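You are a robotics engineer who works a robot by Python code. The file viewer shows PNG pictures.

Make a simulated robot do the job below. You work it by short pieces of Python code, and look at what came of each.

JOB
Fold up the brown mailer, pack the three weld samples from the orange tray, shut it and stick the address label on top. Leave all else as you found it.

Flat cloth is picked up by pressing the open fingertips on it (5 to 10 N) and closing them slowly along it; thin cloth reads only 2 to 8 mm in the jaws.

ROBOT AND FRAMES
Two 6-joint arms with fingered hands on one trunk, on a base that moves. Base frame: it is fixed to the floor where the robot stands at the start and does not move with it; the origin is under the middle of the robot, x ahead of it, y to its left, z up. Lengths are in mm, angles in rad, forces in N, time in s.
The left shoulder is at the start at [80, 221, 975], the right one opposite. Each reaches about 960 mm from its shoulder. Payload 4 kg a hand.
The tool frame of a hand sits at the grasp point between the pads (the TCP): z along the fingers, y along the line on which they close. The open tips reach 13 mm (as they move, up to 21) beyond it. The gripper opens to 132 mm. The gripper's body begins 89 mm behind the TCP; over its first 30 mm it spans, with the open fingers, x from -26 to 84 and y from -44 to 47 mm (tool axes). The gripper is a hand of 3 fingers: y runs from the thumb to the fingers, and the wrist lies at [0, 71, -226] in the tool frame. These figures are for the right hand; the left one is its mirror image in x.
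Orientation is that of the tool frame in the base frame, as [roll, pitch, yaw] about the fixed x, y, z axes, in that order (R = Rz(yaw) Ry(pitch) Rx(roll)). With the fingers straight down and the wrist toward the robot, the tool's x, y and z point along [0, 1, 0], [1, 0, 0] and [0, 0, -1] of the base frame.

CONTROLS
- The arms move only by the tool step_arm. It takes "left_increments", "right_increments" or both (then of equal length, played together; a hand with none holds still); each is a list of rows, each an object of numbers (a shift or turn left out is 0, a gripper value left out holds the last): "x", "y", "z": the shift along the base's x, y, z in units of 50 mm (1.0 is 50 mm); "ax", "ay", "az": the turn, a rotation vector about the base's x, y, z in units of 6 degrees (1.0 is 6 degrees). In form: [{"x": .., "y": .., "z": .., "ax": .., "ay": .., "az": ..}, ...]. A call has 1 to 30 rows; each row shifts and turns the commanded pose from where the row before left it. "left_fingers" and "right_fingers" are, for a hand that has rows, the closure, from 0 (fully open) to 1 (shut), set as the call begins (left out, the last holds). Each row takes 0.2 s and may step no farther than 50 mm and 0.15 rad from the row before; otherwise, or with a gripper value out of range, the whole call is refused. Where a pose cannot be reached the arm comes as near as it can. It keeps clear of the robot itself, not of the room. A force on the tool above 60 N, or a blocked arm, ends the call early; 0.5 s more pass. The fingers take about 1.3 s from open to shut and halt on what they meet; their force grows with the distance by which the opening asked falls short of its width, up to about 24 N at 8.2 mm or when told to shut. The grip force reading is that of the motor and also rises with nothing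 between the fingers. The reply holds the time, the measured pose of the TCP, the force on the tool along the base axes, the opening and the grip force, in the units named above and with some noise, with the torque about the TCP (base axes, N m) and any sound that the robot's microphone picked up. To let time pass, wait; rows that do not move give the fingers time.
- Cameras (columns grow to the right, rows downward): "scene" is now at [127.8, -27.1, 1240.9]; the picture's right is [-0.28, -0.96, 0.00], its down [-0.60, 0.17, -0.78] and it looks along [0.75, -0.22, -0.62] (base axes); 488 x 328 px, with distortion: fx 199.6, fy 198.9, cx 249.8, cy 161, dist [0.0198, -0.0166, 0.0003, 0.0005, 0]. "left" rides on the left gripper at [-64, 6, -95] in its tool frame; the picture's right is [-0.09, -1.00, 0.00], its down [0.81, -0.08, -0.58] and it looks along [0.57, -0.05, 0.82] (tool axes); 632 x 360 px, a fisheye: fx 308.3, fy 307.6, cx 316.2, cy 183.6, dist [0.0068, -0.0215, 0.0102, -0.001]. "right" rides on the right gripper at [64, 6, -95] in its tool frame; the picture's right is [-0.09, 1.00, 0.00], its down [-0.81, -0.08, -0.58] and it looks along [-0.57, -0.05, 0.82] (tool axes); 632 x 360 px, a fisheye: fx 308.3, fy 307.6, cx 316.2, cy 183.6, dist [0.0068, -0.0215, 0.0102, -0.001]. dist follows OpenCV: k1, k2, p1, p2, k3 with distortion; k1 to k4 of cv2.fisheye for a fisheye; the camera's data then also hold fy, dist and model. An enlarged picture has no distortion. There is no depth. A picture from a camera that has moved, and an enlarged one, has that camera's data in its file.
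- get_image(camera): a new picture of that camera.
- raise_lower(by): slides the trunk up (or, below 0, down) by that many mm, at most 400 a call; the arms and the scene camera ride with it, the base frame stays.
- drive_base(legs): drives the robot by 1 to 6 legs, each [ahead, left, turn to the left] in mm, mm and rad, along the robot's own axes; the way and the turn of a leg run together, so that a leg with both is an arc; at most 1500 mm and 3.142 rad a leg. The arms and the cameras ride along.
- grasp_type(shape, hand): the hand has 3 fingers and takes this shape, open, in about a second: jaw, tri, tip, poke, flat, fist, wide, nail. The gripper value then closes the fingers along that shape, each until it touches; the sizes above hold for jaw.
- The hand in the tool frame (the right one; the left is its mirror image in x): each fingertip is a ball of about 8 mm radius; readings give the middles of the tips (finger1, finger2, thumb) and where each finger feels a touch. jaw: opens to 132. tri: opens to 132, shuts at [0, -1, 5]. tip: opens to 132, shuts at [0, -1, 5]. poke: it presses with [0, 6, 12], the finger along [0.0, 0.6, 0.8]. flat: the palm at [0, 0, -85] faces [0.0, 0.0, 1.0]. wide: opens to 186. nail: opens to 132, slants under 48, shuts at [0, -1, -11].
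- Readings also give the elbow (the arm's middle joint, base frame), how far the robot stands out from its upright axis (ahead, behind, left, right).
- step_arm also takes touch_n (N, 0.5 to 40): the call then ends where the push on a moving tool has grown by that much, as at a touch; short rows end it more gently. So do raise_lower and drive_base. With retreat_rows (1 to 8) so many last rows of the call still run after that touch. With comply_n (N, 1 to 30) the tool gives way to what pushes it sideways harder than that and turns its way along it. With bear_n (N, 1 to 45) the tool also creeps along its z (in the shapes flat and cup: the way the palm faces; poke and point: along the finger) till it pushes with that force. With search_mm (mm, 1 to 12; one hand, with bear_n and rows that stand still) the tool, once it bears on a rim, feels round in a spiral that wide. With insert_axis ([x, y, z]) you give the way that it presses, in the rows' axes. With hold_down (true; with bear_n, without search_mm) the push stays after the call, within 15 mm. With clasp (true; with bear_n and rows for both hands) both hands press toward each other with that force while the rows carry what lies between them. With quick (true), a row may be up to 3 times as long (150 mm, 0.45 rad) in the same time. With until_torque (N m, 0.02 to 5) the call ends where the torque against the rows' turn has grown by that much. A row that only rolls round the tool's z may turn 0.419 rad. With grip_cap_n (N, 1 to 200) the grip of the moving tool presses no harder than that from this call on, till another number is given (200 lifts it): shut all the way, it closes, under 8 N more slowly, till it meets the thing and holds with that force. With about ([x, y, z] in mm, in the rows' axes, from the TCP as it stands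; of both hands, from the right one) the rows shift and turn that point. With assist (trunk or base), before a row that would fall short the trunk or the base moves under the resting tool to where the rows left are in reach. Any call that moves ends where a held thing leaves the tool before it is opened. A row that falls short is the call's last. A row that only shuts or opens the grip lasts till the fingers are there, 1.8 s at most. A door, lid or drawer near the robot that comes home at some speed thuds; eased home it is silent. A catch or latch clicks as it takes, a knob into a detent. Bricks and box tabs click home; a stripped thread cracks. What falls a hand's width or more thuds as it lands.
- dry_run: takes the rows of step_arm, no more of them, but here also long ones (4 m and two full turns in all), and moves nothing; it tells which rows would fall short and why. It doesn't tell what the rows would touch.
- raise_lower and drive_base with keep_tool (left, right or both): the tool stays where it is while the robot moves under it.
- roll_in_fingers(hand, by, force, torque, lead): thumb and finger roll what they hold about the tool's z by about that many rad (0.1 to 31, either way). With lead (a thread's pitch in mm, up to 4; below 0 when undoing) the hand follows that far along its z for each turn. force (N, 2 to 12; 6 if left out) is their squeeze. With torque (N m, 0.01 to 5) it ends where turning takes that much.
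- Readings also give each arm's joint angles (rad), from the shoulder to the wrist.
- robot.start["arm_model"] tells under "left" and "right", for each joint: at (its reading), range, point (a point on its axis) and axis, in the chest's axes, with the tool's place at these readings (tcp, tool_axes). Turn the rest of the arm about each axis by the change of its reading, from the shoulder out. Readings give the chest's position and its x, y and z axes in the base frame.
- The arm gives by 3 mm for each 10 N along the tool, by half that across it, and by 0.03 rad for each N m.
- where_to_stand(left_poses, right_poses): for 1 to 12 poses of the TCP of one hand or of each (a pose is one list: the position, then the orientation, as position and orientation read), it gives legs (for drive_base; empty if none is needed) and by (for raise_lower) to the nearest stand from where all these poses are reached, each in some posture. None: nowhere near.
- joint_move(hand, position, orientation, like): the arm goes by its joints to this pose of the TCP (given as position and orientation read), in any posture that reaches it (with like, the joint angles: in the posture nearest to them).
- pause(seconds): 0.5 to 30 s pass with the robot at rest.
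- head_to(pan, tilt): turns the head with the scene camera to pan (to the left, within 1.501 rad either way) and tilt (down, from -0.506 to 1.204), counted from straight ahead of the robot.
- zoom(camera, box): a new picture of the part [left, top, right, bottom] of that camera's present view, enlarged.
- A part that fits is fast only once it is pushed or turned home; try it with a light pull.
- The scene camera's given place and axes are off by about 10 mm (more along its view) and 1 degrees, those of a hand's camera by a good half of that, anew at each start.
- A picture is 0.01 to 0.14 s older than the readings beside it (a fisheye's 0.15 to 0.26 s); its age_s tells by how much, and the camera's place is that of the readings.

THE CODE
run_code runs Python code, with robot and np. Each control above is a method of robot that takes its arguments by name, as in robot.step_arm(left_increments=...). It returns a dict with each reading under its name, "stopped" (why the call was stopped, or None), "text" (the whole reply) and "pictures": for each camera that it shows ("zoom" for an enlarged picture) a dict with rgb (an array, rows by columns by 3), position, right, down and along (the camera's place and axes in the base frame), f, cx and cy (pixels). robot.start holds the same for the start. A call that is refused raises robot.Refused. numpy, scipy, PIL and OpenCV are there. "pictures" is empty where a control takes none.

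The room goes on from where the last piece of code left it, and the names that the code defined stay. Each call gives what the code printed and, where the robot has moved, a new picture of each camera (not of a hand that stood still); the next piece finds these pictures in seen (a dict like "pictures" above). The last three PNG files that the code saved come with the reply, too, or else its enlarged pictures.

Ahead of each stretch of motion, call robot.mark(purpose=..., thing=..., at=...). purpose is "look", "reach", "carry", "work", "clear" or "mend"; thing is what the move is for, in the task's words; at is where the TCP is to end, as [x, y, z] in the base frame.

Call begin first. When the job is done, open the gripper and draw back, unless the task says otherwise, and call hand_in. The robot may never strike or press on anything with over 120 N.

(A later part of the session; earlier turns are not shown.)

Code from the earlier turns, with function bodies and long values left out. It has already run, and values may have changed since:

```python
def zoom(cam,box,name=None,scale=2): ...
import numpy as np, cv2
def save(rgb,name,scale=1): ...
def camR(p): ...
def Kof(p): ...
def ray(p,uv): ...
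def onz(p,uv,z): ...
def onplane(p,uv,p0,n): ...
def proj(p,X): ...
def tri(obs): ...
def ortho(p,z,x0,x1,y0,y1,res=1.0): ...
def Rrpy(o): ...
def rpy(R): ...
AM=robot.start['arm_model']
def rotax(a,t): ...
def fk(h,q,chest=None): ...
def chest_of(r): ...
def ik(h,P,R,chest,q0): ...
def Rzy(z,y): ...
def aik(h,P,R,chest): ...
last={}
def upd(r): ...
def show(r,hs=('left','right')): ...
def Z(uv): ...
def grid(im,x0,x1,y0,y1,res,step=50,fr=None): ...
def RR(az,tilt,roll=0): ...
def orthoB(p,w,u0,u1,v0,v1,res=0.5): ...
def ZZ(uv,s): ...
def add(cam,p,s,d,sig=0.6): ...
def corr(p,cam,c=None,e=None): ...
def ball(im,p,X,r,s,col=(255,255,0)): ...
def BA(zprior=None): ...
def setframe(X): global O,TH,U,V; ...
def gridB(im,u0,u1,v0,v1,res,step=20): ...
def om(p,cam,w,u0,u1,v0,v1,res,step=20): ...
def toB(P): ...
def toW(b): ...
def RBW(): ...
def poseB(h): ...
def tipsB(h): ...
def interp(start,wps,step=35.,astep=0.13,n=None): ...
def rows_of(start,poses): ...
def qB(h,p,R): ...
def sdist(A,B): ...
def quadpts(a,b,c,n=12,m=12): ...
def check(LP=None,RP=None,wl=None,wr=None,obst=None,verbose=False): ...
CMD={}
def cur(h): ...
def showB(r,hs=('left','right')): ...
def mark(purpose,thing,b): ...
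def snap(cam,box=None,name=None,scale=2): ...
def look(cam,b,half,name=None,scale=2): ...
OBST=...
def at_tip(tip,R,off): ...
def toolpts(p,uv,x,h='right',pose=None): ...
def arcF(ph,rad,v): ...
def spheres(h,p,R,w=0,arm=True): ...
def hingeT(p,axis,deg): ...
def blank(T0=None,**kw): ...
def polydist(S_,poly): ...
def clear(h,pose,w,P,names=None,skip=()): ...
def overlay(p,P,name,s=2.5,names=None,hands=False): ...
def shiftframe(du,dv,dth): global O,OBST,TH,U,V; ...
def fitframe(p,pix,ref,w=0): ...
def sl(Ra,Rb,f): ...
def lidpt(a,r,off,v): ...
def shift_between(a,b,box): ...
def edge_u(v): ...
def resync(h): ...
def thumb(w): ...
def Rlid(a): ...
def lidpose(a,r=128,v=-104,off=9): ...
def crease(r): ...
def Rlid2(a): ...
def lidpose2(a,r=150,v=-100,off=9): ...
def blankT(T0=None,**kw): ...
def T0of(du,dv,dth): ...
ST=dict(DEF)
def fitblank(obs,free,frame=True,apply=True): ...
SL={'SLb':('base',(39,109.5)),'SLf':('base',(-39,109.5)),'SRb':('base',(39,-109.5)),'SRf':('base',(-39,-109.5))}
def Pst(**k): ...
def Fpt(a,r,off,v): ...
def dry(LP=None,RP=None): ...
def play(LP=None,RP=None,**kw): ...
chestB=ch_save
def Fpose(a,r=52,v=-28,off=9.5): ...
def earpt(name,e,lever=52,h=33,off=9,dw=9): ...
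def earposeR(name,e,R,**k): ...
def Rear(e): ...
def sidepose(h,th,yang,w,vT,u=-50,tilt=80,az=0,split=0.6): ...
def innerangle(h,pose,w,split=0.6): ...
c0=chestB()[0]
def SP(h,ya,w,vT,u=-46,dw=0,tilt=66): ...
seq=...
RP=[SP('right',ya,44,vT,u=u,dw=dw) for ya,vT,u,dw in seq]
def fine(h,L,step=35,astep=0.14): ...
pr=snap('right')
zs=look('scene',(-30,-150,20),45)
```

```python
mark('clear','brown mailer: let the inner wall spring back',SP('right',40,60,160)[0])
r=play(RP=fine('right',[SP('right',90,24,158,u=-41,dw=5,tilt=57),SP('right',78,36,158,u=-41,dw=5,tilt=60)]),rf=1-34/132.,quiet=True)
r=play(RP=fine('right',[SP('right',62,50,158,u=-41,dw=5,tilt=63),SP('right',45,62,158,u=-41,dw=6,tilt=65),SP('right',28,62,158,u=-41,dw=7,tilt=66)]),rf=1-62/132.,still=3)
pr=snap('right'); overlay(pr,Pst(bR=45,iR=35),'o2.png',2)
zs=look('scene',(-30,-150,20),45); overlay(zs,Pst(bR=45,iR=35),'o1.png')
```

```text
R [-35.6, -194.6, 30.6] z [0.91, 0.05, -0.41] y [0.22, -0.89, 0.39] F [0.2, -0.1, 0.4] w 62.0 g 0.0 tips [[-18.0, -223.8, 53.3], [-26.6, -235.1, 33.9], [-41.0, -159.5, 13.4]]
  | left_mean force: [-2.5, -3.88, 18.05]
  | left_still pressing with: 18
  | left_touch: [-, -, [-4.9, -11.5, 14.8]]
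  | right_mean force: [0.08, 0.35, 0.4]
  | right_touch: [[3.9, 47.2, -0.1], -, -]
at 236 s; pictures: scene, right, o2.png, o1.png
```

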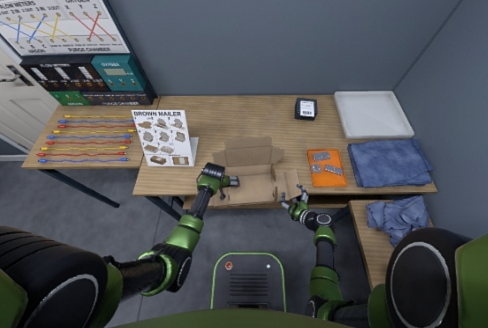

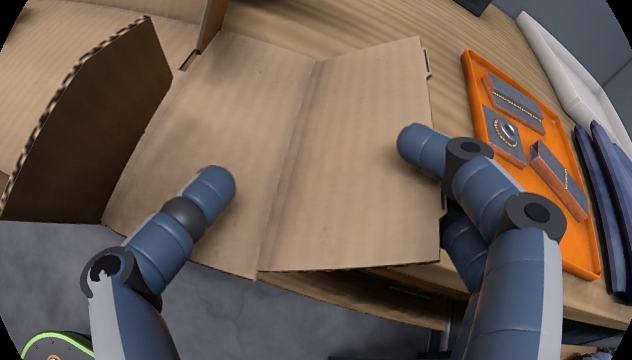

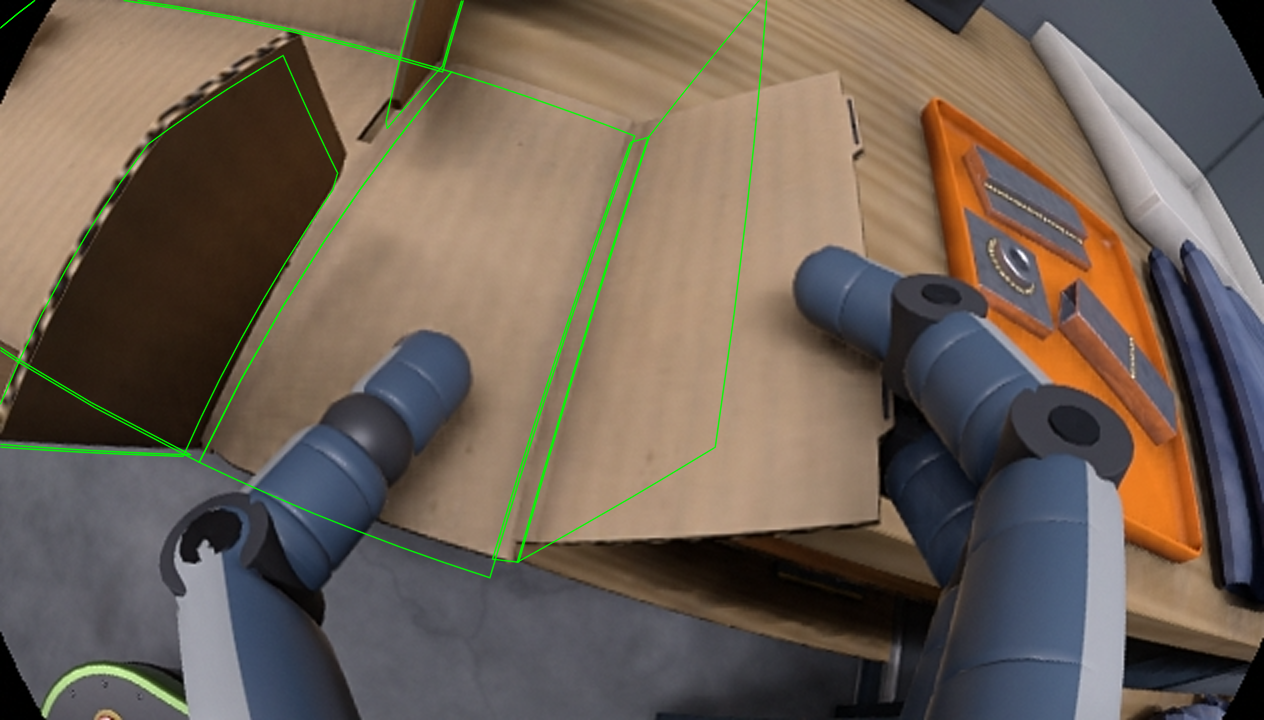

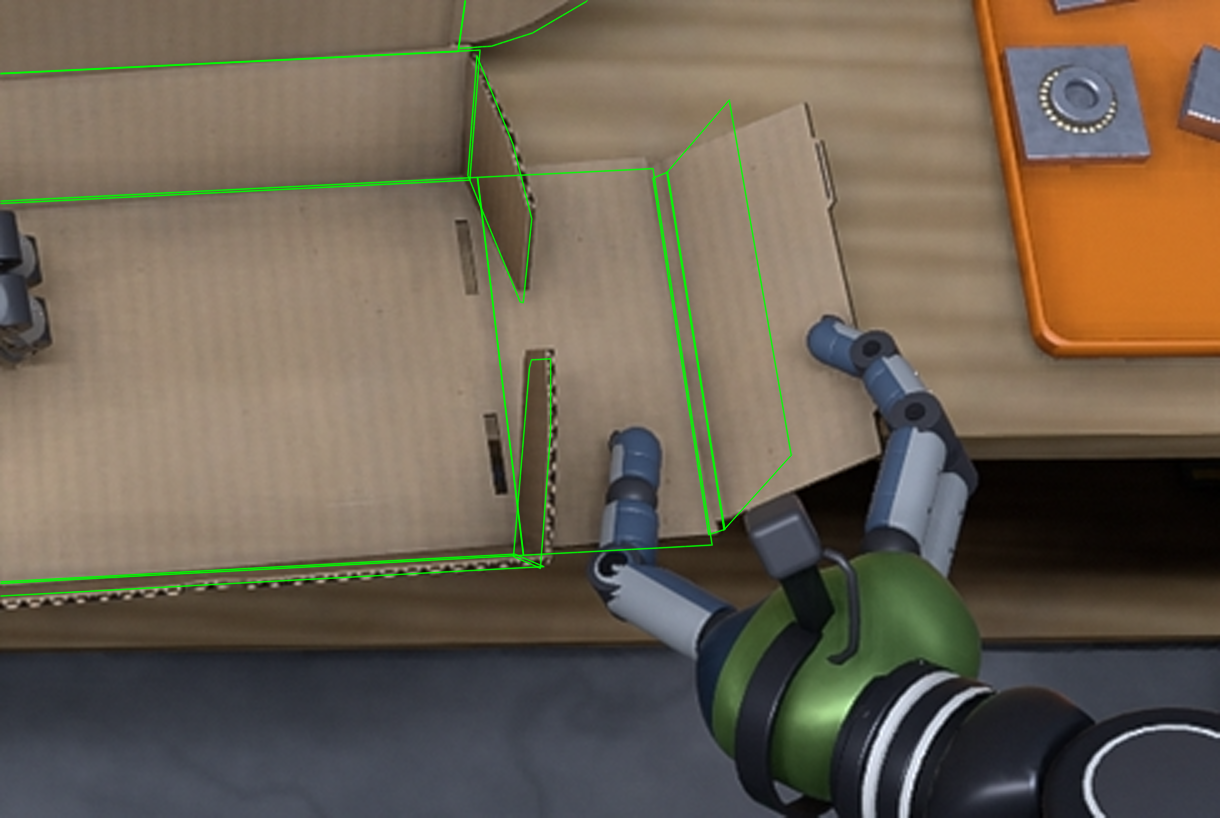

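```python
p,R=cur('right')
def RZY(h,z,ya):
    s=1 if h=='left' else -1; ya=np.radians(ya); return Rzy([z[0],-s*z[1],z[2]],[0,s*np.cos(ya),np.sin(ya)])
R0s=RZY('right',(0.93,0.05,-0.36),12); T60=thumb(60)
RP=interp((p,R),[(p+[-30,2,6],R,2),(p+[-62,2,6],R,2),(at_tip((-103,-163,-20),R0s,T60),R0s,3)])
mark('reach','brown mailer: under the right outer wall',RP[-1][0])
r=play(RP=RP,rf=1-60/132.,still=1)
pr=snap('right'); overlay(pr,Pst(bR=28,iR=26),'o2.png',2)
zs=look('scene',(-10,-60,20),62); overlay(zs,Pst(bR=28,iR=26),'o1.png')
```

```text
DRY: right hand would fall short: row 4 (row 4: the arm would meet the robot's body; short by 7.0 mm and 0.0 rad; another posture of the arm reaches the last pose; with assist the robot looks for a place from which the rows are in reach)
Traceback (most recent call last):
  File "code94", line 8, in <module>
    r=play(RP=RP,rf=1-60/132.,still=1)
  File "code71", line 14, in play
    if not dry(LP,RP): raise RuntimeError('dry run failed')
                       ^^^^^^^^^^^^^^^^^^^^^^^^^^^^^^^^^^^^
RuntimeError: dry run failed
at 236 s; pictures: scene
```

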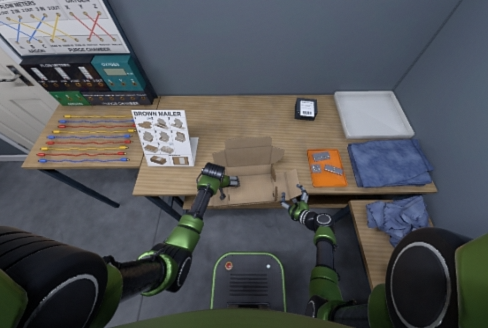

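```python
Rw=rotax([0,0,1],np.radians(-12))@R
R0s=RZY('right',(0.93,-0.05,-0.36),12)
RP=interp((p,R),[(p+[-28,0,5],sl(R,Rw,0.6),2),(p+[-55,0,4],Rw,2),(at_tip((-97,-163,-20),R0s,T60),R0s,3)])
print([((fk('right',qB('right',*p_)[0],chestB())[2][3]-c0)[:2]).astype(int).tolist() for p_ in RP]); print([min(clear('right',p_,60,Pst(bR=28,iR=26),['oR','iR','F','eFR']).values()) for p_ in RP])
mark('reach','brown mailer: under the right outer wall',RP[-1][0])
r=play(RP=RP,rf=1-60/132.,still=1)
pr=snap('right'); overlay(pr,Pst(bR=28,iR=26),'o2.png',2)
zs=look('scene',(-10,-60,20),62); overlay(zs,Pst(bR=28,iR=26),'o1.png')
```

```text
[[-32, -185], [-51, -182], [-64, -179], [-77, -178], [-60, -170], [-39, -167], [-16, -169]]
[-4.4, -3.6, -4.3, 5.8, 10.2, 12.9, 22.2]
DRY: right hand would fall short: row 5, 6, 7 (row 5: the arm would meet the robot's body; short by 4.0 mm and 0.017 rad; another posture of the arm reaches the last pose; with assist the robot looks for a place from which the rows are in reach)
Traceback (most recent call last):
  File "code95", line 7, in <module>
    r=play(RP=RP,rf=1-60/132.,still=1)
  File "code71", line 14, in play
    if not dry(LP,RP): raise RuntimeError('dry run failed')
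                       ^^^^^^^^^^^^^^^^^^^^^^^^^^^^^^^^^^^^
RuntimeError: dry run failed
at 236 s; pictures: scene
```

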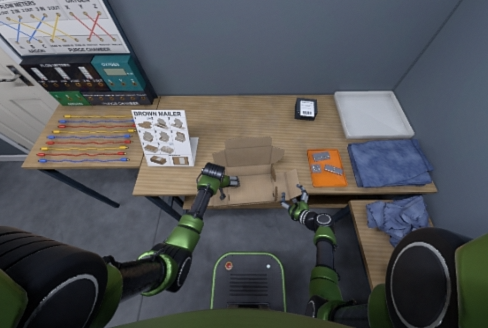

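```python
def elb(h,p): 
    q,_=qB(h,*p); return None if q is None else (fk(h,q,chestB())[2][3]-chestB()[0])
def elbok(h,P): 
    E=[elb(h,p) for p in P]; return all(e is not None and (abs(e[1])>=178 or e[0]>=-18) for e in E)
for dz in (-12,-17,-22,-27):
    Rw=rotax([0,0,1],np.radians(dz))@R; R0s=RZY('right',(0.93,0.05+dz/60,-0.36),14)
    RP=interp((p,R),[(p+[-26,0,8],sl(R,Rw,0.6),2),(p+[-52,0,10],Rw,2),(at_tip((-92,-160,-20),R0s,T60),R0s,3)])
    print(dz,[elb('right',p_)[:2].astype(int).tolist() for p_ in RP],[min(clear('right',p_,60,Pst(bR=28,iR=26),['oR','iR','F','eFR']).values()) for p_ in RP])
    if elbok('right',RP) and dry(None,RP): break
mark('reach','brown mailer: under the right outer wall',RP[-1][0])
r=play(RP=RP,rf=1-60/132.,still=1)
pr=snap('right'); overlay(pr,Pst(bR=28,iR=26),'o2.png',2)
zs=look('scene',(-10,-60,20),62); overlay(zs,Pst(bR=28,iR=26),'o1.png')
```

```text
-12 [[-31, -185], [-50, -182], [-64, -179], [-77, -178], [-67, -177], [-54, -177], [-40, -179]] [-3.5, -1.5, -0.9, 5.1, 7.5, 8.2, 18.6]
-17 [[-35, -187], [-56, -187], [-72, -190], [-87, -197], [-79, -195], [-68, -194], [-55, -195]] [-3.8, -1.8, -1.2, 7.2, 7.6, 7.3, 18.6]
R [-99.1, -195.6, -8.2] z [0.91, -0.23, -0.35] y [-0.12, -0.95, 0.3] F [0.2, -0.6, 0.5] w 60.4 g 0.1 tips [[-94.4, -230.2, 12.3], [-103.3, -235.1, -9.6], [-89.9, -159.2, -21.2]]
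  | left_still pressing with: 18
  | left_touch: [-, -, [-4.9, -11.7, 14.5]]
at 238 s; pictures: scene, right, o2.png, o1.png
```

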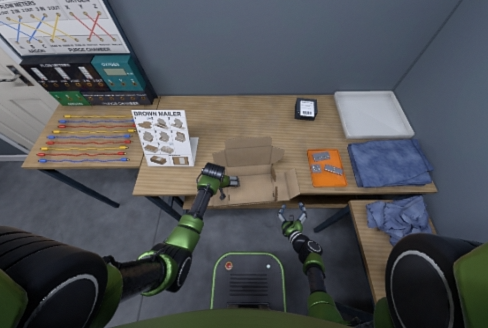

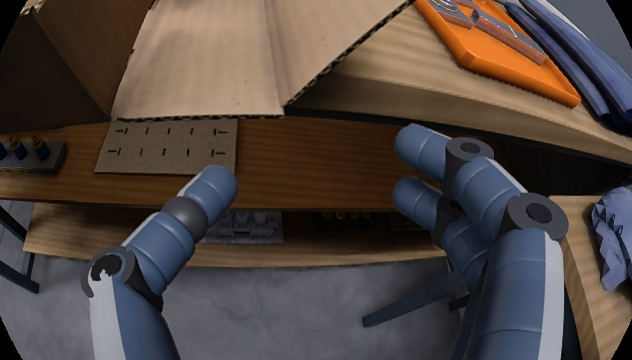

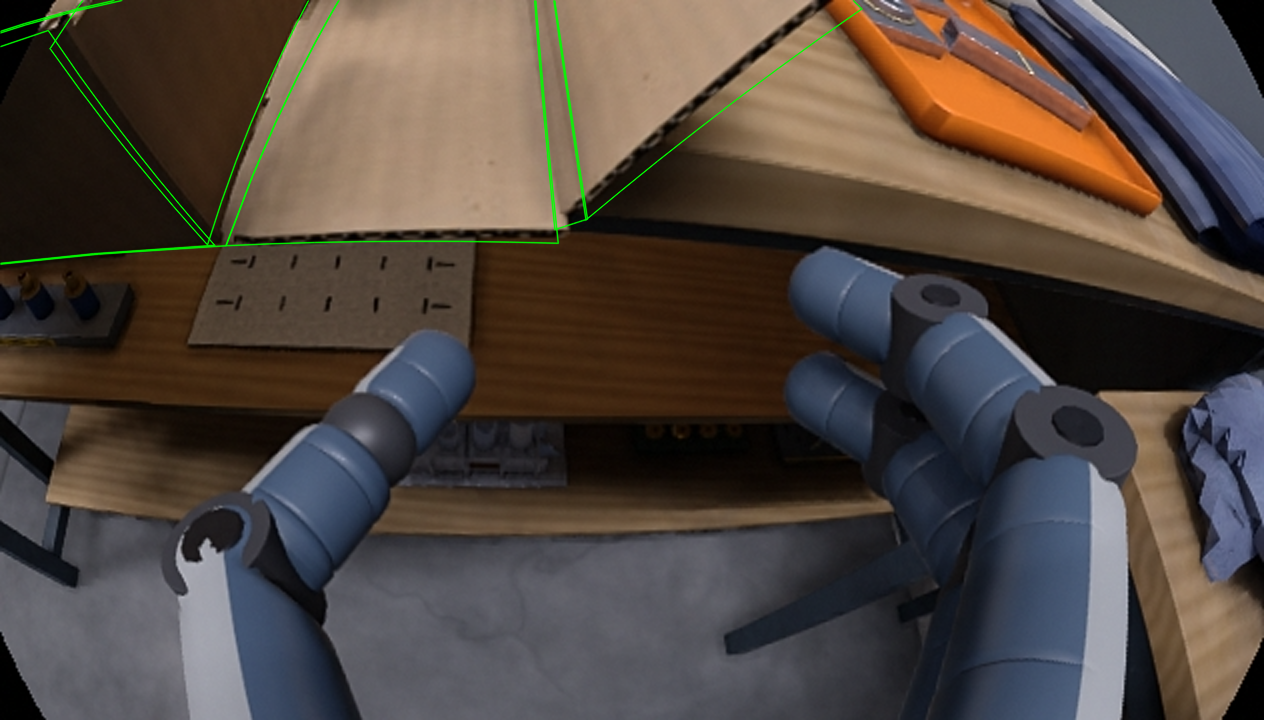

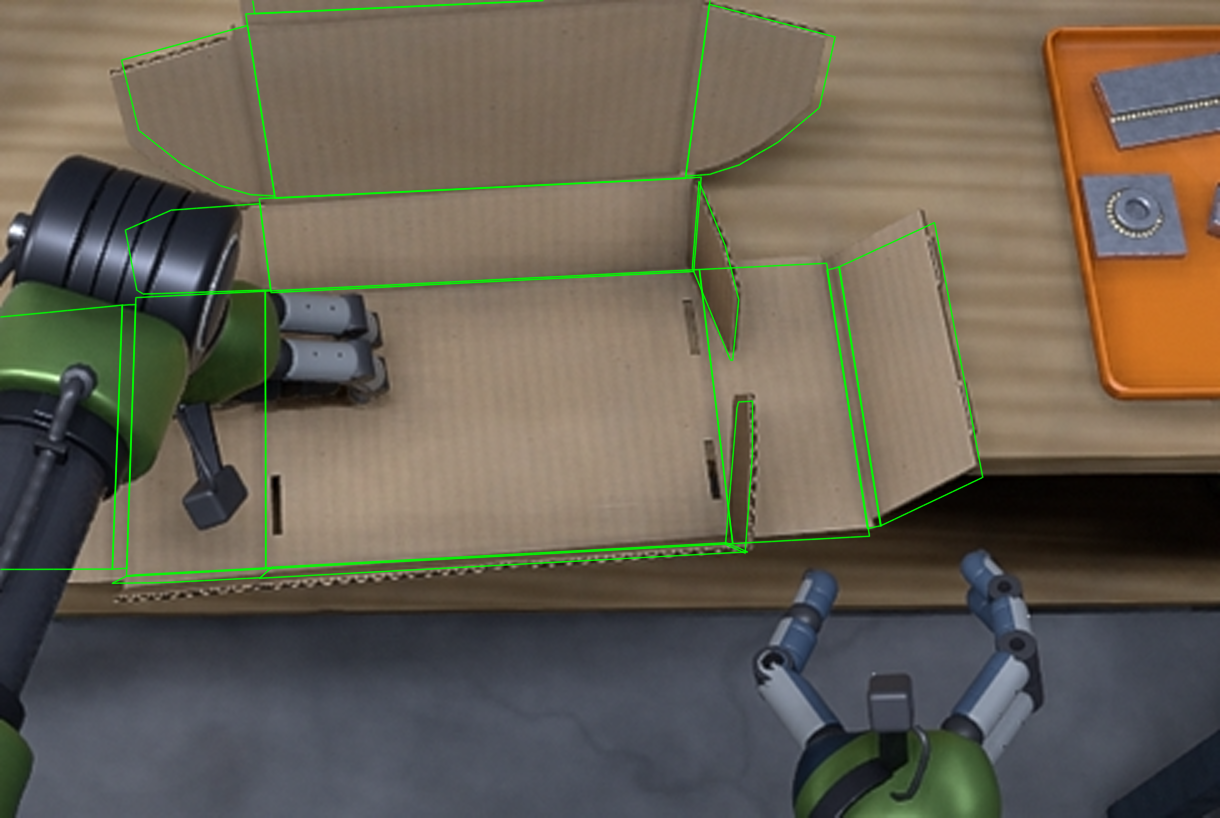

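```python
pS=look('scene',[0,-60,20],90); overlay(pS,Pst(bR=30,iR=28),'a.png',2.5)
pR=snap('right'); overlay(pR,Pst(bR=30,iR=28),'b.png',2)
pL=snap('left'); overlay(pL,Pst(bR=30,iR=28),'c.png',2)
print(ST); showB(last); print(CMD.keys(), pS['rgb'].shape)
print(SL)
```

```text
{'F': 68.59058748230562, 'B': 71, 'lid': 12.418732657716333, 'tuck': 0, 'dL': -0.3493340860338101, 'dR': 5.233219322255534, 'eFL': 0, 'eFR': 81.13977304982213, 'eBL': -1.4316306235749023, 'eBR': 81, 'oL': 0, 'oR': 0, 'bL': 0, 'bR': 0, 'iL': 0, 'iR': 0}
L [20.7, 76.2, 18.8] z [0.2, -0.56, -0.8] y [0.01, -0.82, 0.58] F [-3.1, -2.7, 17.4] w 4.3 g 0.1 tips [[10.4, 64.1, 18.6], [34.0, 66.2, 22.9], [21.9, 83.0, 9.2]]
R [-99.1, -195.6, -8.2] z [0.91, -0.23, -0.35] y [-0.12, -0.95, 0.3] F [0.2, -0.6, 0.5] w 60.4 g 0.1 tips [[-94.4, -230.2, 12.3], [-103.3, -235.1, -9.6], [-89.9, -159.2, -21.2]]
  | left_still pressing with: 18
  | left_touch: [-, -, [-4.9, -11.7, 14.5]]
dict_keys(['left', 'right']) (327, 488, 3)
{'SLb': ('base', (39, 109.5)), 'SLf': ('base', (-39, 109.5)), 'SRb': ('base', (39, -109.5)), 'SRf': ('base', (-39, -109.5))}
at 238 s; pictures: a.png, b.png, c.png
```

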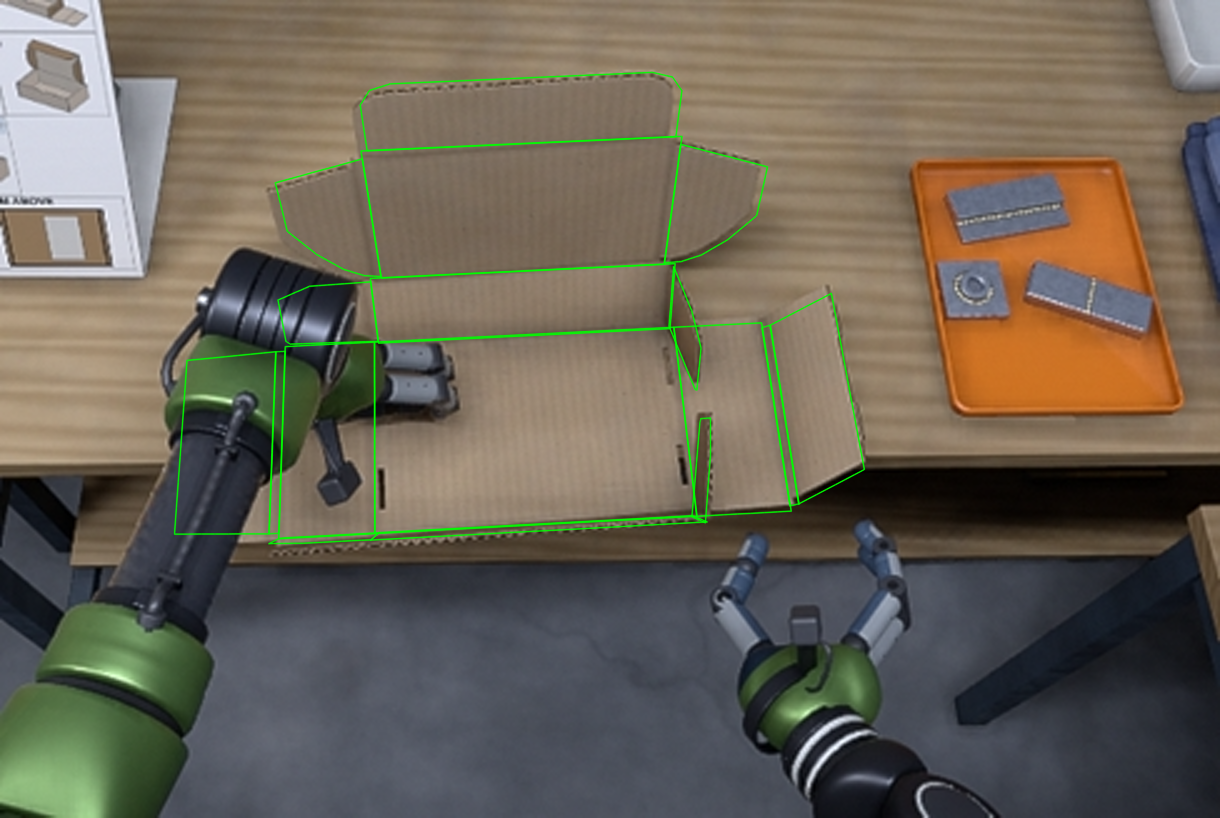

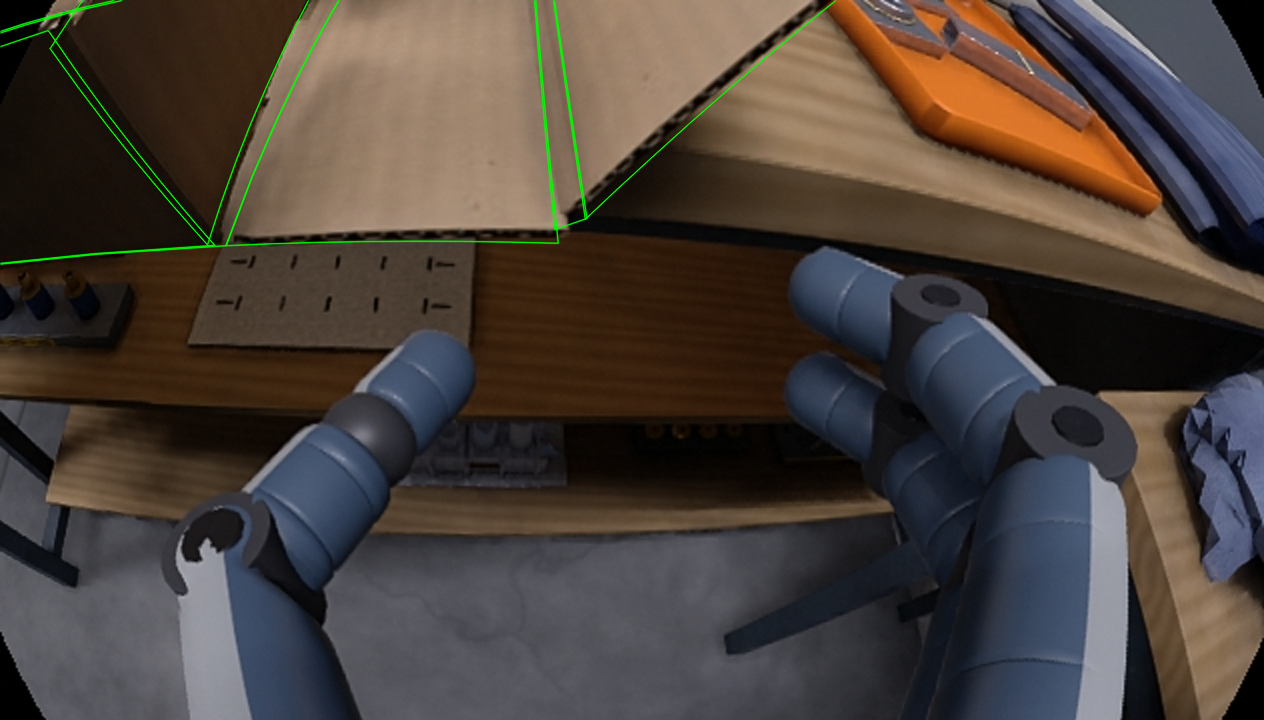

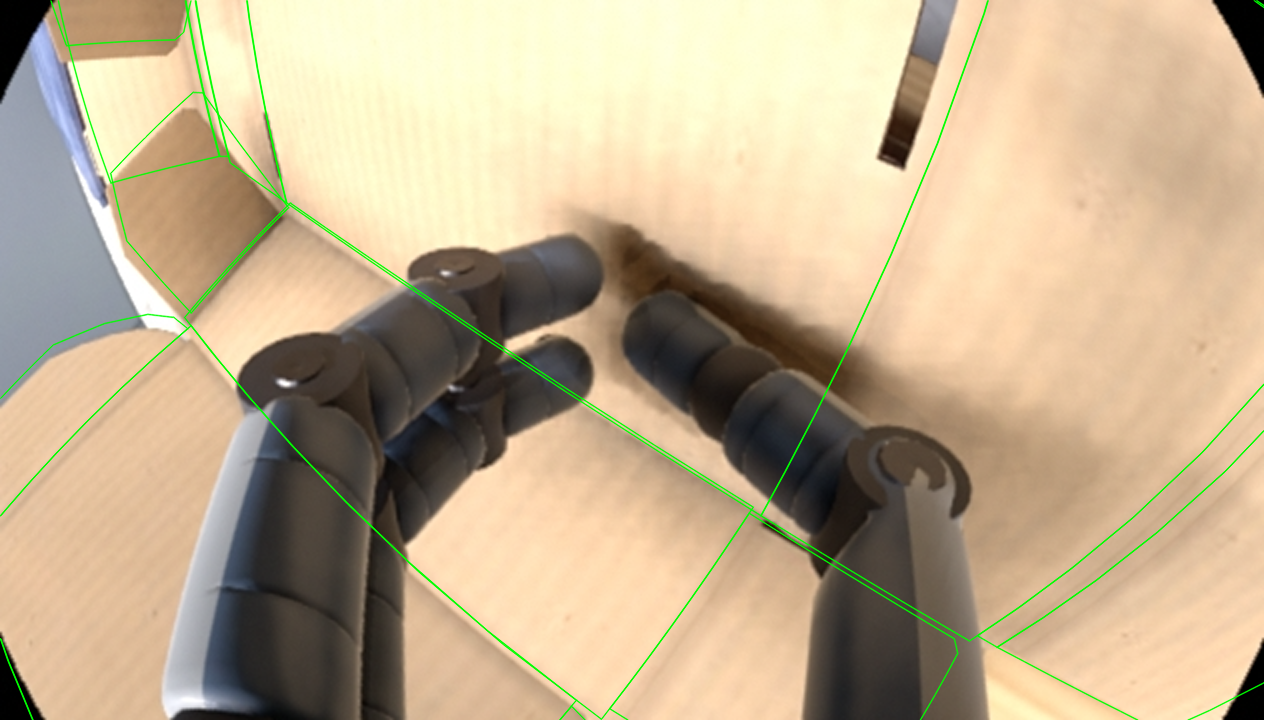

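```python
ST.update(bR=30,iR=28)
obs=[(pS,2.5,[('base',(39,-109.5),(669,365)),('base',(-39,-109.5),(683,465)),('base',(-39,109.5),(381,488)),('oR',(-75,-183),(795,510)),('base',(75,-113),(671,328)),('F',(-142,112),(271,552)),('lid',(288,104),(358,152)),('lid',(288,-104),(681,141)),('iR',(67.5,-257),(828,288)),('iR',(-67.5,-257),(864,462))]),
(pR,2,[('oR',(-75,-183),(563,232)),('oR',(-75,-115),(228,240))]),
(pL,2,[('base',(75,114),(762,522)),('base',(75,-113),(288,212))])]
fitblank(obs,['F','B','oR','iR'])
overlay(pS,Pst(),'a.png',2.5); overlay(pR,Pst(),'b.png',2)
print(ST, edge_u(-165), edge_u(165), edge_u(0)); showB(last)
```

```text
frame [0.9 0.4 0.4] {'F': 62.1, 'B': 72.3, 'oR': 1.8, 'iR': 27.4} resid mm [2.6, 1.0, 2.8, 3.9, 2.6, 68.4, 2.1, 1.8, 0.5, 1.7, 1.1, 0.3, 2.2, 2.6]
{'F': 62.121374074039494, 'B': 72.25821145580697, 'lid': 12.418732657716333, 'tuck': 0, 'dL': -0.3493340860338101, 'dR': 5.233219322255534, 'eFL': 0, 'eFR': 81.13977304982213, 'eBL': -1.4316306235749023, 'eBR': 81, 'oL': 0, 'oR': 1.813569371573715, 'bL': 0, 'bR': 30, 'iL': 0, 'iR': 27.359590530452046} -33.848322742979086 -16.162504583442256 -25.00541366321067
L [20.4, 75.7, 18.8] z [0.2, -0.56, -0.8] y [0.01, -0.82, 0.58] F [-3.1, -2.7, 17.4] w 4.3 g 0.1 tips [[10.0, 63.6, 18.6], [33.6, 65.6, 22.9], [21.6, 82.5, 9.2]]
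R [-101.4, -195.2, -8.2] z [0.91, -0.23, -0.35] y [-0.13, -0.95, 0.3] F [0.2, -0.6, 0.5] w 60.4 g 0.1 tips [[-97.0, -229.9, 12.3], [-105.9, -234.7, -9.6], [-92.0, -158.9, -21.2]]
  | left_still pressing with: 18
  | left_touch: [-, -, [-4.9, -11.7, 14.5]]
at 238 s; pictures: a.png, b.png
```

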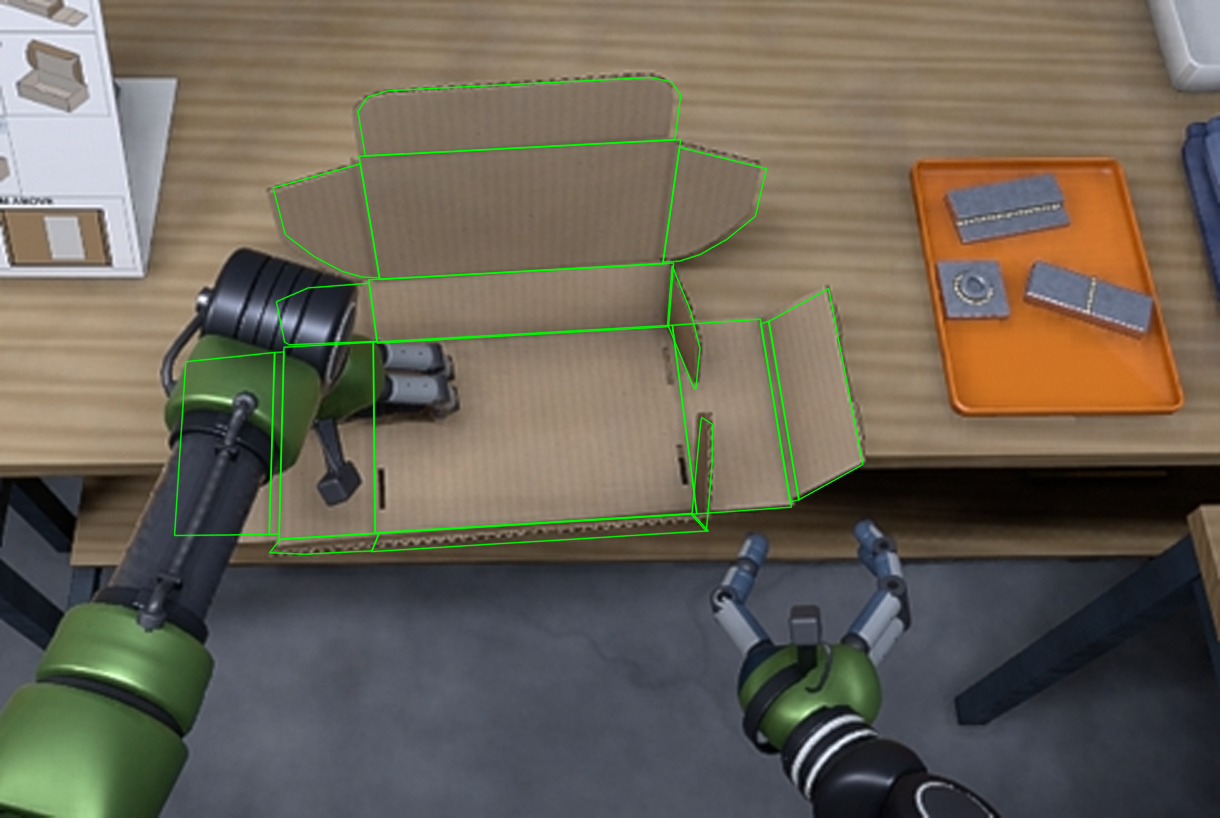

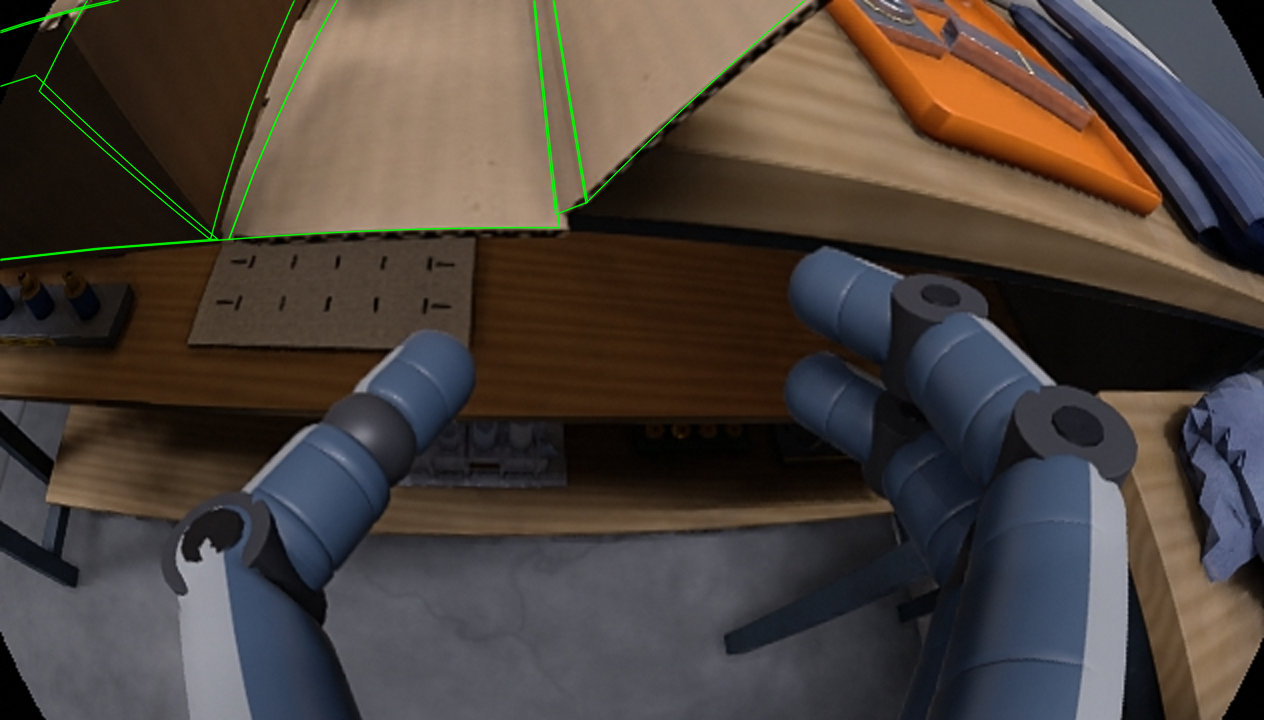

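```python
ST.update(F=68.5,B=71.5)
def wallstate(h,pose,w,rest=57.,split=0.52,o0=1.8):
    n='L' if h=='left' else 'R'; S_=spheres(h,*pose,w,False); Th=S_[18:27]; Fi=S_[:18]
    o=o0
    for a in np.arange(100,o0,-1.):
        if polydist(Th,Pst(**{'o'+n:a})['o'+n]).min()<0.8: o=a; break
    th=rest
    for t in np.arange(182,rest,-1.):
        P=Pst(**{'o'+n:o,'b'+n:t*split,'i'+n:t*(1-split)})
        if min(polydist(Fi,P['i'+n]).min(),polydist(Fi,P['b'+n]).min())<0.8: th=t; break
    return o,th
def benchclear(S_):
    du=np.array([edge_u(v) for v in S_[:,1]])-S_[:,0]; dw=S_[:,2]+1.7
    d=np.where((du>0)&(dw>0),np.hypot(du,dw),np.maximum(du,dw)); return (d-S_[:,3]).min()
def arcT(h,o,r,u,off=9.4):
    s=1 if h=='left' else -1; a=np.radians(o)
    return np.array([u,s*(115+r*np.cos(a)+off*np.sin(a)),-0.8+r*np.sin(a)-off*np.cos(a)])
def TP(h,tip,z,ya,w):
    R=RZY(h,z,ya); t=thumb(w)*[1 if h=='right' else -1,1,1]; return at_tip(tip,R,t),R
def report(h,L,ws,rest=57.):
    n='L' if h=='left' else 'R'
    for k,(pose,w) in enumerate(zip(L,ws)):
        o,th=wallstate(h,pose,w,rest); P=Pst(**{'o'+n:o,'b'+n:th*.52,'i'+n:th*.48}); S_=spheres(h,*pose,w)
        c=clear(h,pose,w,P,['F','eF'+n,'eB'+n,'B','lid','d'+n]); q,mg=qB(h,*pose); e=elb(h,pose)
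        oth='left' if h=='right' else 'right'
        print(k,'o %d th %d'%(o,th),'T',S_[18,:3].round(0).tolist(),'f',S_[0,:3].round(0).tolist(),S_[9,:3].round(0).tolist(),'bench %d'%benchclear(S_),'min',min(c,key=c.get),min(c.values()),'hand %d'%sdist(S_,spheres(oth,*poseB(oth),4)),'obst %d'%sdist(S_,OBST),'mg %.2f'%mg,None if e is None else e.round(0).tolist())
h='right'
def zz(ya,fw):
    a=np.radians(ya); return np.array([fw,-np.cos(a)*0+np.sin(a)*np.sqrt(1-fw*fw)*1,np.cos(a)*np.sqrt(1-fw*fw)])
K=[TP(h,arcT(h,-6,50,-52),(0.93,0.0,-0.37),15,60),
   TP(h,arcT(h,20,50,-48),(0.91,0.08,-0.41),32,60),
   TP(h,arcT(h,45,50,-38),(0.85,0.25,-0.45),60,60),
   TP(h,arcT(h,70,50,-22),(0.72,0.5,-0.45),88,60),
   TP(h,arcT(h,89,50,-8),(0.55,0.72,-0.4),110,60),
   TP(h,arcT(h,90,50,-2),(0.42,0.72,-0.55),127,60),
   TP(h,arcT(h,90,48,0),(0.25,0.44,-0.86),153,60)]
report(h,K,[60]*7)
for p,R in K: print(R[:,2].round(2),R[:,1].round(2),qB(h,p,R)[0].round(2))
print(last['right_joint_angles'] if 'right_joint_angles' in last else [k for k in last if 'joint' in k]); print(AM['right']['range'])
```

```text
0 o 5 th 57 T [-53.0, -165.0, -15.0] f [-41.0, -235.0, 12.0] [-49.0, -241.0, -9.0] bench 3 min F 38.7 hand 224 obst 73 mg 0.89 [8.0, -196.0, -372.0]
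1 o 31 th 57 T [-48.0, -166.0, 8.0] f [-23.0, -225.0, 50.0] [-31.0, -237.0, 30.0] bench 9 min F 41.3 hand 221 obst 70 mg 0.85 [-6.0, -191.0, -369.0]
2 o 49 th 57 T [-38.0, -158.0, 29.0] f [2.0, -180.0, 90.0] [2.0, -201.0, 78.0] bench 22 min eFR 31.2 hand 208 obst 119 mg 0.82 [-5.0, -203.0, -370.0]
3 o 68 th 62 T [-22.0, -141.0, 44.0] f [2.0, -113.0, 111.0] [15.0, -133.0, 110.0] bench 37 min eFR 11.6 hand 168 obst 146 mg 0.86 [3.0, -215.0, -372.0]
4 o 87 th 57 T [-8.0, -125.0, 50.0] f [-12.0, -85.0, 115.0] [8.0, -98.0, 120.0] bench 44 min eFR 3.9 hand 141 obst 131 mg 0.92 [25.0, -218.0, -375.0]
5 o 88 th 60 T [-2.0, -124.0, 51.0] f [-12.0, -74.0, 107.0] [9.0, -82.0, 113.0] bench 44 min eFR 9.1 hand 129 obst 139 mg 0.84 [44.0, -223.0, -376.0]
6 o 89 th 91 T [0.0, -124.0, 48.0] f [-11.0, -55.0, 79.0] [12.0, -58.0, 85.0] bench 42 min eBR 9.5 hand 105 obst 163 mg 0.60 [81.0, -223.0, -376.0]
[ 0.93  0.   -0.37] [ 0.09 -0.97  0.22] [ 0.43 -0.27  0.    1.15  1.39 -1.06 -0.5 ]
[ 0.91  0.08 -0.41] [ 0.27 -0.86  0.43] [ 0.39 -0.3   0.    1.38  1.07 -1.11 -0.37]
[ 0.86  0.25 -0.45] [ 0.52 -0.43  0.74] [ 0.25 -0.29  0.    1.59  0.63 -1.19 -0.43]
[ 0.73  0.51 -0.46] [0.39 0.23 0.89] [ 0.11 -0.26  0.    1.66  0.32 -1.15 -0.86]
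[ 0.56  0.73 -0.4 ] [0.07 0.44 0.89] [ 0.13 -0.2   0.    1.6   0.4  -1.09 -1.39]
[ 0.42  0.72 -0.55] [0.   0.61 0.8 ] [ 0.05 -0.15  0.    1.62  0.22 -1.17 -1.43]
[ 0.25  0.44 -0.86] [-0.    0.89  0.46] [-0.23 -0.05  0.    1.61 -0.27 -1.41 -1.25]
['left_joint angles', 'right_joint angles', "left joints allow a turn about the tool's z of", "right joints allow a turn about the tool's z of"]
[[-1.8675, 1.8675], [-1.15192, 2.16421], [0.0, 0.0], [0.03491, 2.56563], [-2.86234, 2.86234], [-2.00713, 2.00713], [-3.00197, 3.00197]]
at 238 s; pictures: none, as the robot has not moved
```

```python
K=[TP(h,arcT(h,-9,55,-57),(0.93,0.0,-0.37),20,60),
   TP(h,arcT(h,5,55,-52),(0.93,0.03,-0.37),25,60),
   TP(h,arcT(h,22,55,-46),(0.91,0.10,-0.41),36,60),
   TP(h,arcT(h,45,55,-36),(0.85,0.25,-0.45),60,60),
   TP(h,arcT(h,68,54,-22),(0.72,0.5,-0.45),86,60),
   TP(h,arcT(h,86,52,-9),(0.55,0.72,-0.4),110,60),
   TP(h,arcT(h,89,50,-3),(0.42,0.72,-0.55),127,60)]
resync('right')
RP=fine('right',[(p,R,2) for p,R in K],step=20,astep=0.11)
print(len(RP)); report(h,RP[::2],[60]*40)
assert dry(None,RP)
mark('work','hold the mailer base down',poseB('left')[0])
r=robot.step_arm(left_increments=[{}]*3,bear_n=24,hold_down=True,insert_axis=[0,0,-1]); showB(r,('left',))
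mark('work','right side wall of the mailer',RP[-1][0])
r=play(None,RP); showB(r,('left',))
ST.update(oR=89)
pS=look('scene',[0,-60,20],90); overlay(pS,Pst(),'a.png',2.5)
pR=snap('right'); overlay(pR,Pst(),'b.png',2)
pL=snap('left'); overlay(pL,Pst(),'c.png',2)
```

```text
resync right [ 1.7  0.5 -0.8]
27
0 o 1 th 57 T [-81.0, -163.0, -20.0] f [-79.0, -232.0, 13.0] [-89.0, -238.0, -9.0] bench 36 min F 44.1 hand 231 obst 96 mg 0.77 [-36.0, -187.0, -362.0]
1 o 1 th 57 T [-58.0, -169.0, -18.0] f [-44.0, -237.0, 14.0] [-52.0, -244.0, -7.0] bench 5 min F 44.8 hand 229 obst 72 mg 0.87 [4.0, -193.0, -371.0]
2 o 14 th 57 T [-53.0, -172.0, -5.0] f [-35.0, -236.0, 32.0] [-43.0, -246.0, 12.0] bench 6 min F 46.0 hand 229 obst 64 mg 0.86 [0.0, -191.0, -370.0]
3 o 31 th 57 T [-46.0, -171.0, 12.0] f [-19.0, -226.0, 57.0] [-26.0, -239.0, 38.0] bench 10 min eFR 46.0 hand 224 obst 69 mg 0.85 [-4.0, -192.0, -369.0]
4 o 39 th 57 T [-43.0, -166.0, 19.0] f [-9.0, -209.0, 72.0] [-13.0, -226.0, 56.0] bench 14 min eFR 40.6 hand 218 obst 86 mg 0.85 [-5.0, -196.0, -370.0]
5 o 46 th 57 T [-39.0, -163.0, 28.0] f [-0.0, -192.0, 87.0] [-2.0, -212.0, 73.0] bench 21 min eFR 36.2 hand 213 obst 107 mg 0.82 [-4.0, -200.0, -370.0]
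6 o 49 th 57 T [-35.0, -159.0, 34.0] f [5.0, -174.0, 97.0] [6.0, -195.0, 87.0] bench 27 min eFR 31.4 hand 209 obst 129 mg 0.80 [-3.0, -205.0, -371.0]
7 o 52 th 57 T [-32.0, -154.0, 37.0] f [5.0, -155.0, 104.0] [11.0, -177.0, 96.0] bench 31 min eFR 26.0 hand 203 obst 147 mg 0.81 [-0.0, -208.0, -371.0]
8 o 59 th 57 T [-27.0, -149.0, 42.0] f [5.0, -136.0, 110.0] [14.0, -158.0, 105.0] bench 35 min eFR 20.4 hand 190 obst 146 mg 0.82 [2.0, -211.0, -372.0]
9 o 66 th 60 T [-22.0, -144.0, 47.0] f [3.0, -118.0, 114.0] [16.0, -138.0, 113.0] bench 40 min eFR 14.5 hand 173 obst 145 mg 0.83 [6.0, -214.0, -372.0]
10 o 72 th 59 T [-17.0, -139.0, 48.0] f [-3.0, -105.0, 116.0] [13.0, -123.0, 117.0] bench 42 min eFR 8.7 hand 161 obst 139 mg 0.87 [12.0, -215.0, -373.0]
11 o 80 th 57 T [-12.0, -132.0, 51.0] f [-10.0, -93.0, 116.0] [9.0, -108.0, 120.0] bench 44 min eFR 4.9 hand 150 obst 133 mg 0.90 [20.0, -216.0, -374.0]
12 o 85 th 57 T [-7.0, -127.0, 51.0] f [-13.0, -83.0, 113.0] [8.0, -95.0, 118.0] bench 44 min eFR 5.9 hand 139 obst 132 mg 0.89 [30.0, -220.0, -375.0]
13 o 87 th 62 T [-3.0, -125.0, 50.0] f [-13.0, -75.0, 107.0] [8.0, -83.0, 113.0] bench 44 min eFR 8.7 hand 130 obst 138 mg 0.84 [43.0, -223.0, -376.0]
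L [19.5, 78.3, 18.5] z [0.2, -0.56, -0.8] y [0.0, -0.82, 0.57] F [-3.4, -1.2, 21.7] w 3.8 g 0.1 tips [[9.1, 66.2, 18.3], [32.7, 68.1, 22.6], [20.1, 82.9, 11.0]]
  | left_mean force: [-3.21, -1.4, 20.55]
  | left_still pressing with: 24
  | left_touch: [-, -, [-5.0, -9.8, 13.2]]
  | right_mean force: [0.08, 0.17, -0.11]
R [-5.3, -105.7, 82.2] z [0.42, 0.72, -0.55] y [-0.0, 0.61, 0.79] F [-0.4, -2.6, 0.4] w 59.7 g 0.1 tips [[-14.3, -74.6, 106.6], [7.8, -82.7, 111.8], [-3.7, -126.0, 49.9]]
  | left_still pressing with: 24
  | left_touch: [-, -, [-4.9, -11.9, 14.1]]
  | right_touch: [[15.9, 38.6, 14.1], -, [3.2, -33.6, 8.6]]
L [24.8, 75.4, 18.1] z [0.2, -0.56, -0.8] y [0.0, -0.82, 0.58] F [-0.6, -2.4, 24.7] w 4.7 g 0.0 tips [[14.5, 63.3, 17.9], [38.0, 65.3, 22.3], [25.8, 81.9, 8.5]]
  | left_still pressing with: 24
  | left_touch: [-, -, [-4.9, -11.9, 14.1]]
  | right_touch: [[15.9, 38.6, 14.1], -, [3.2, -33.6, 8.6]]
at 245 s; pictures: scene, right, left, a.png, b.png, c.png
```

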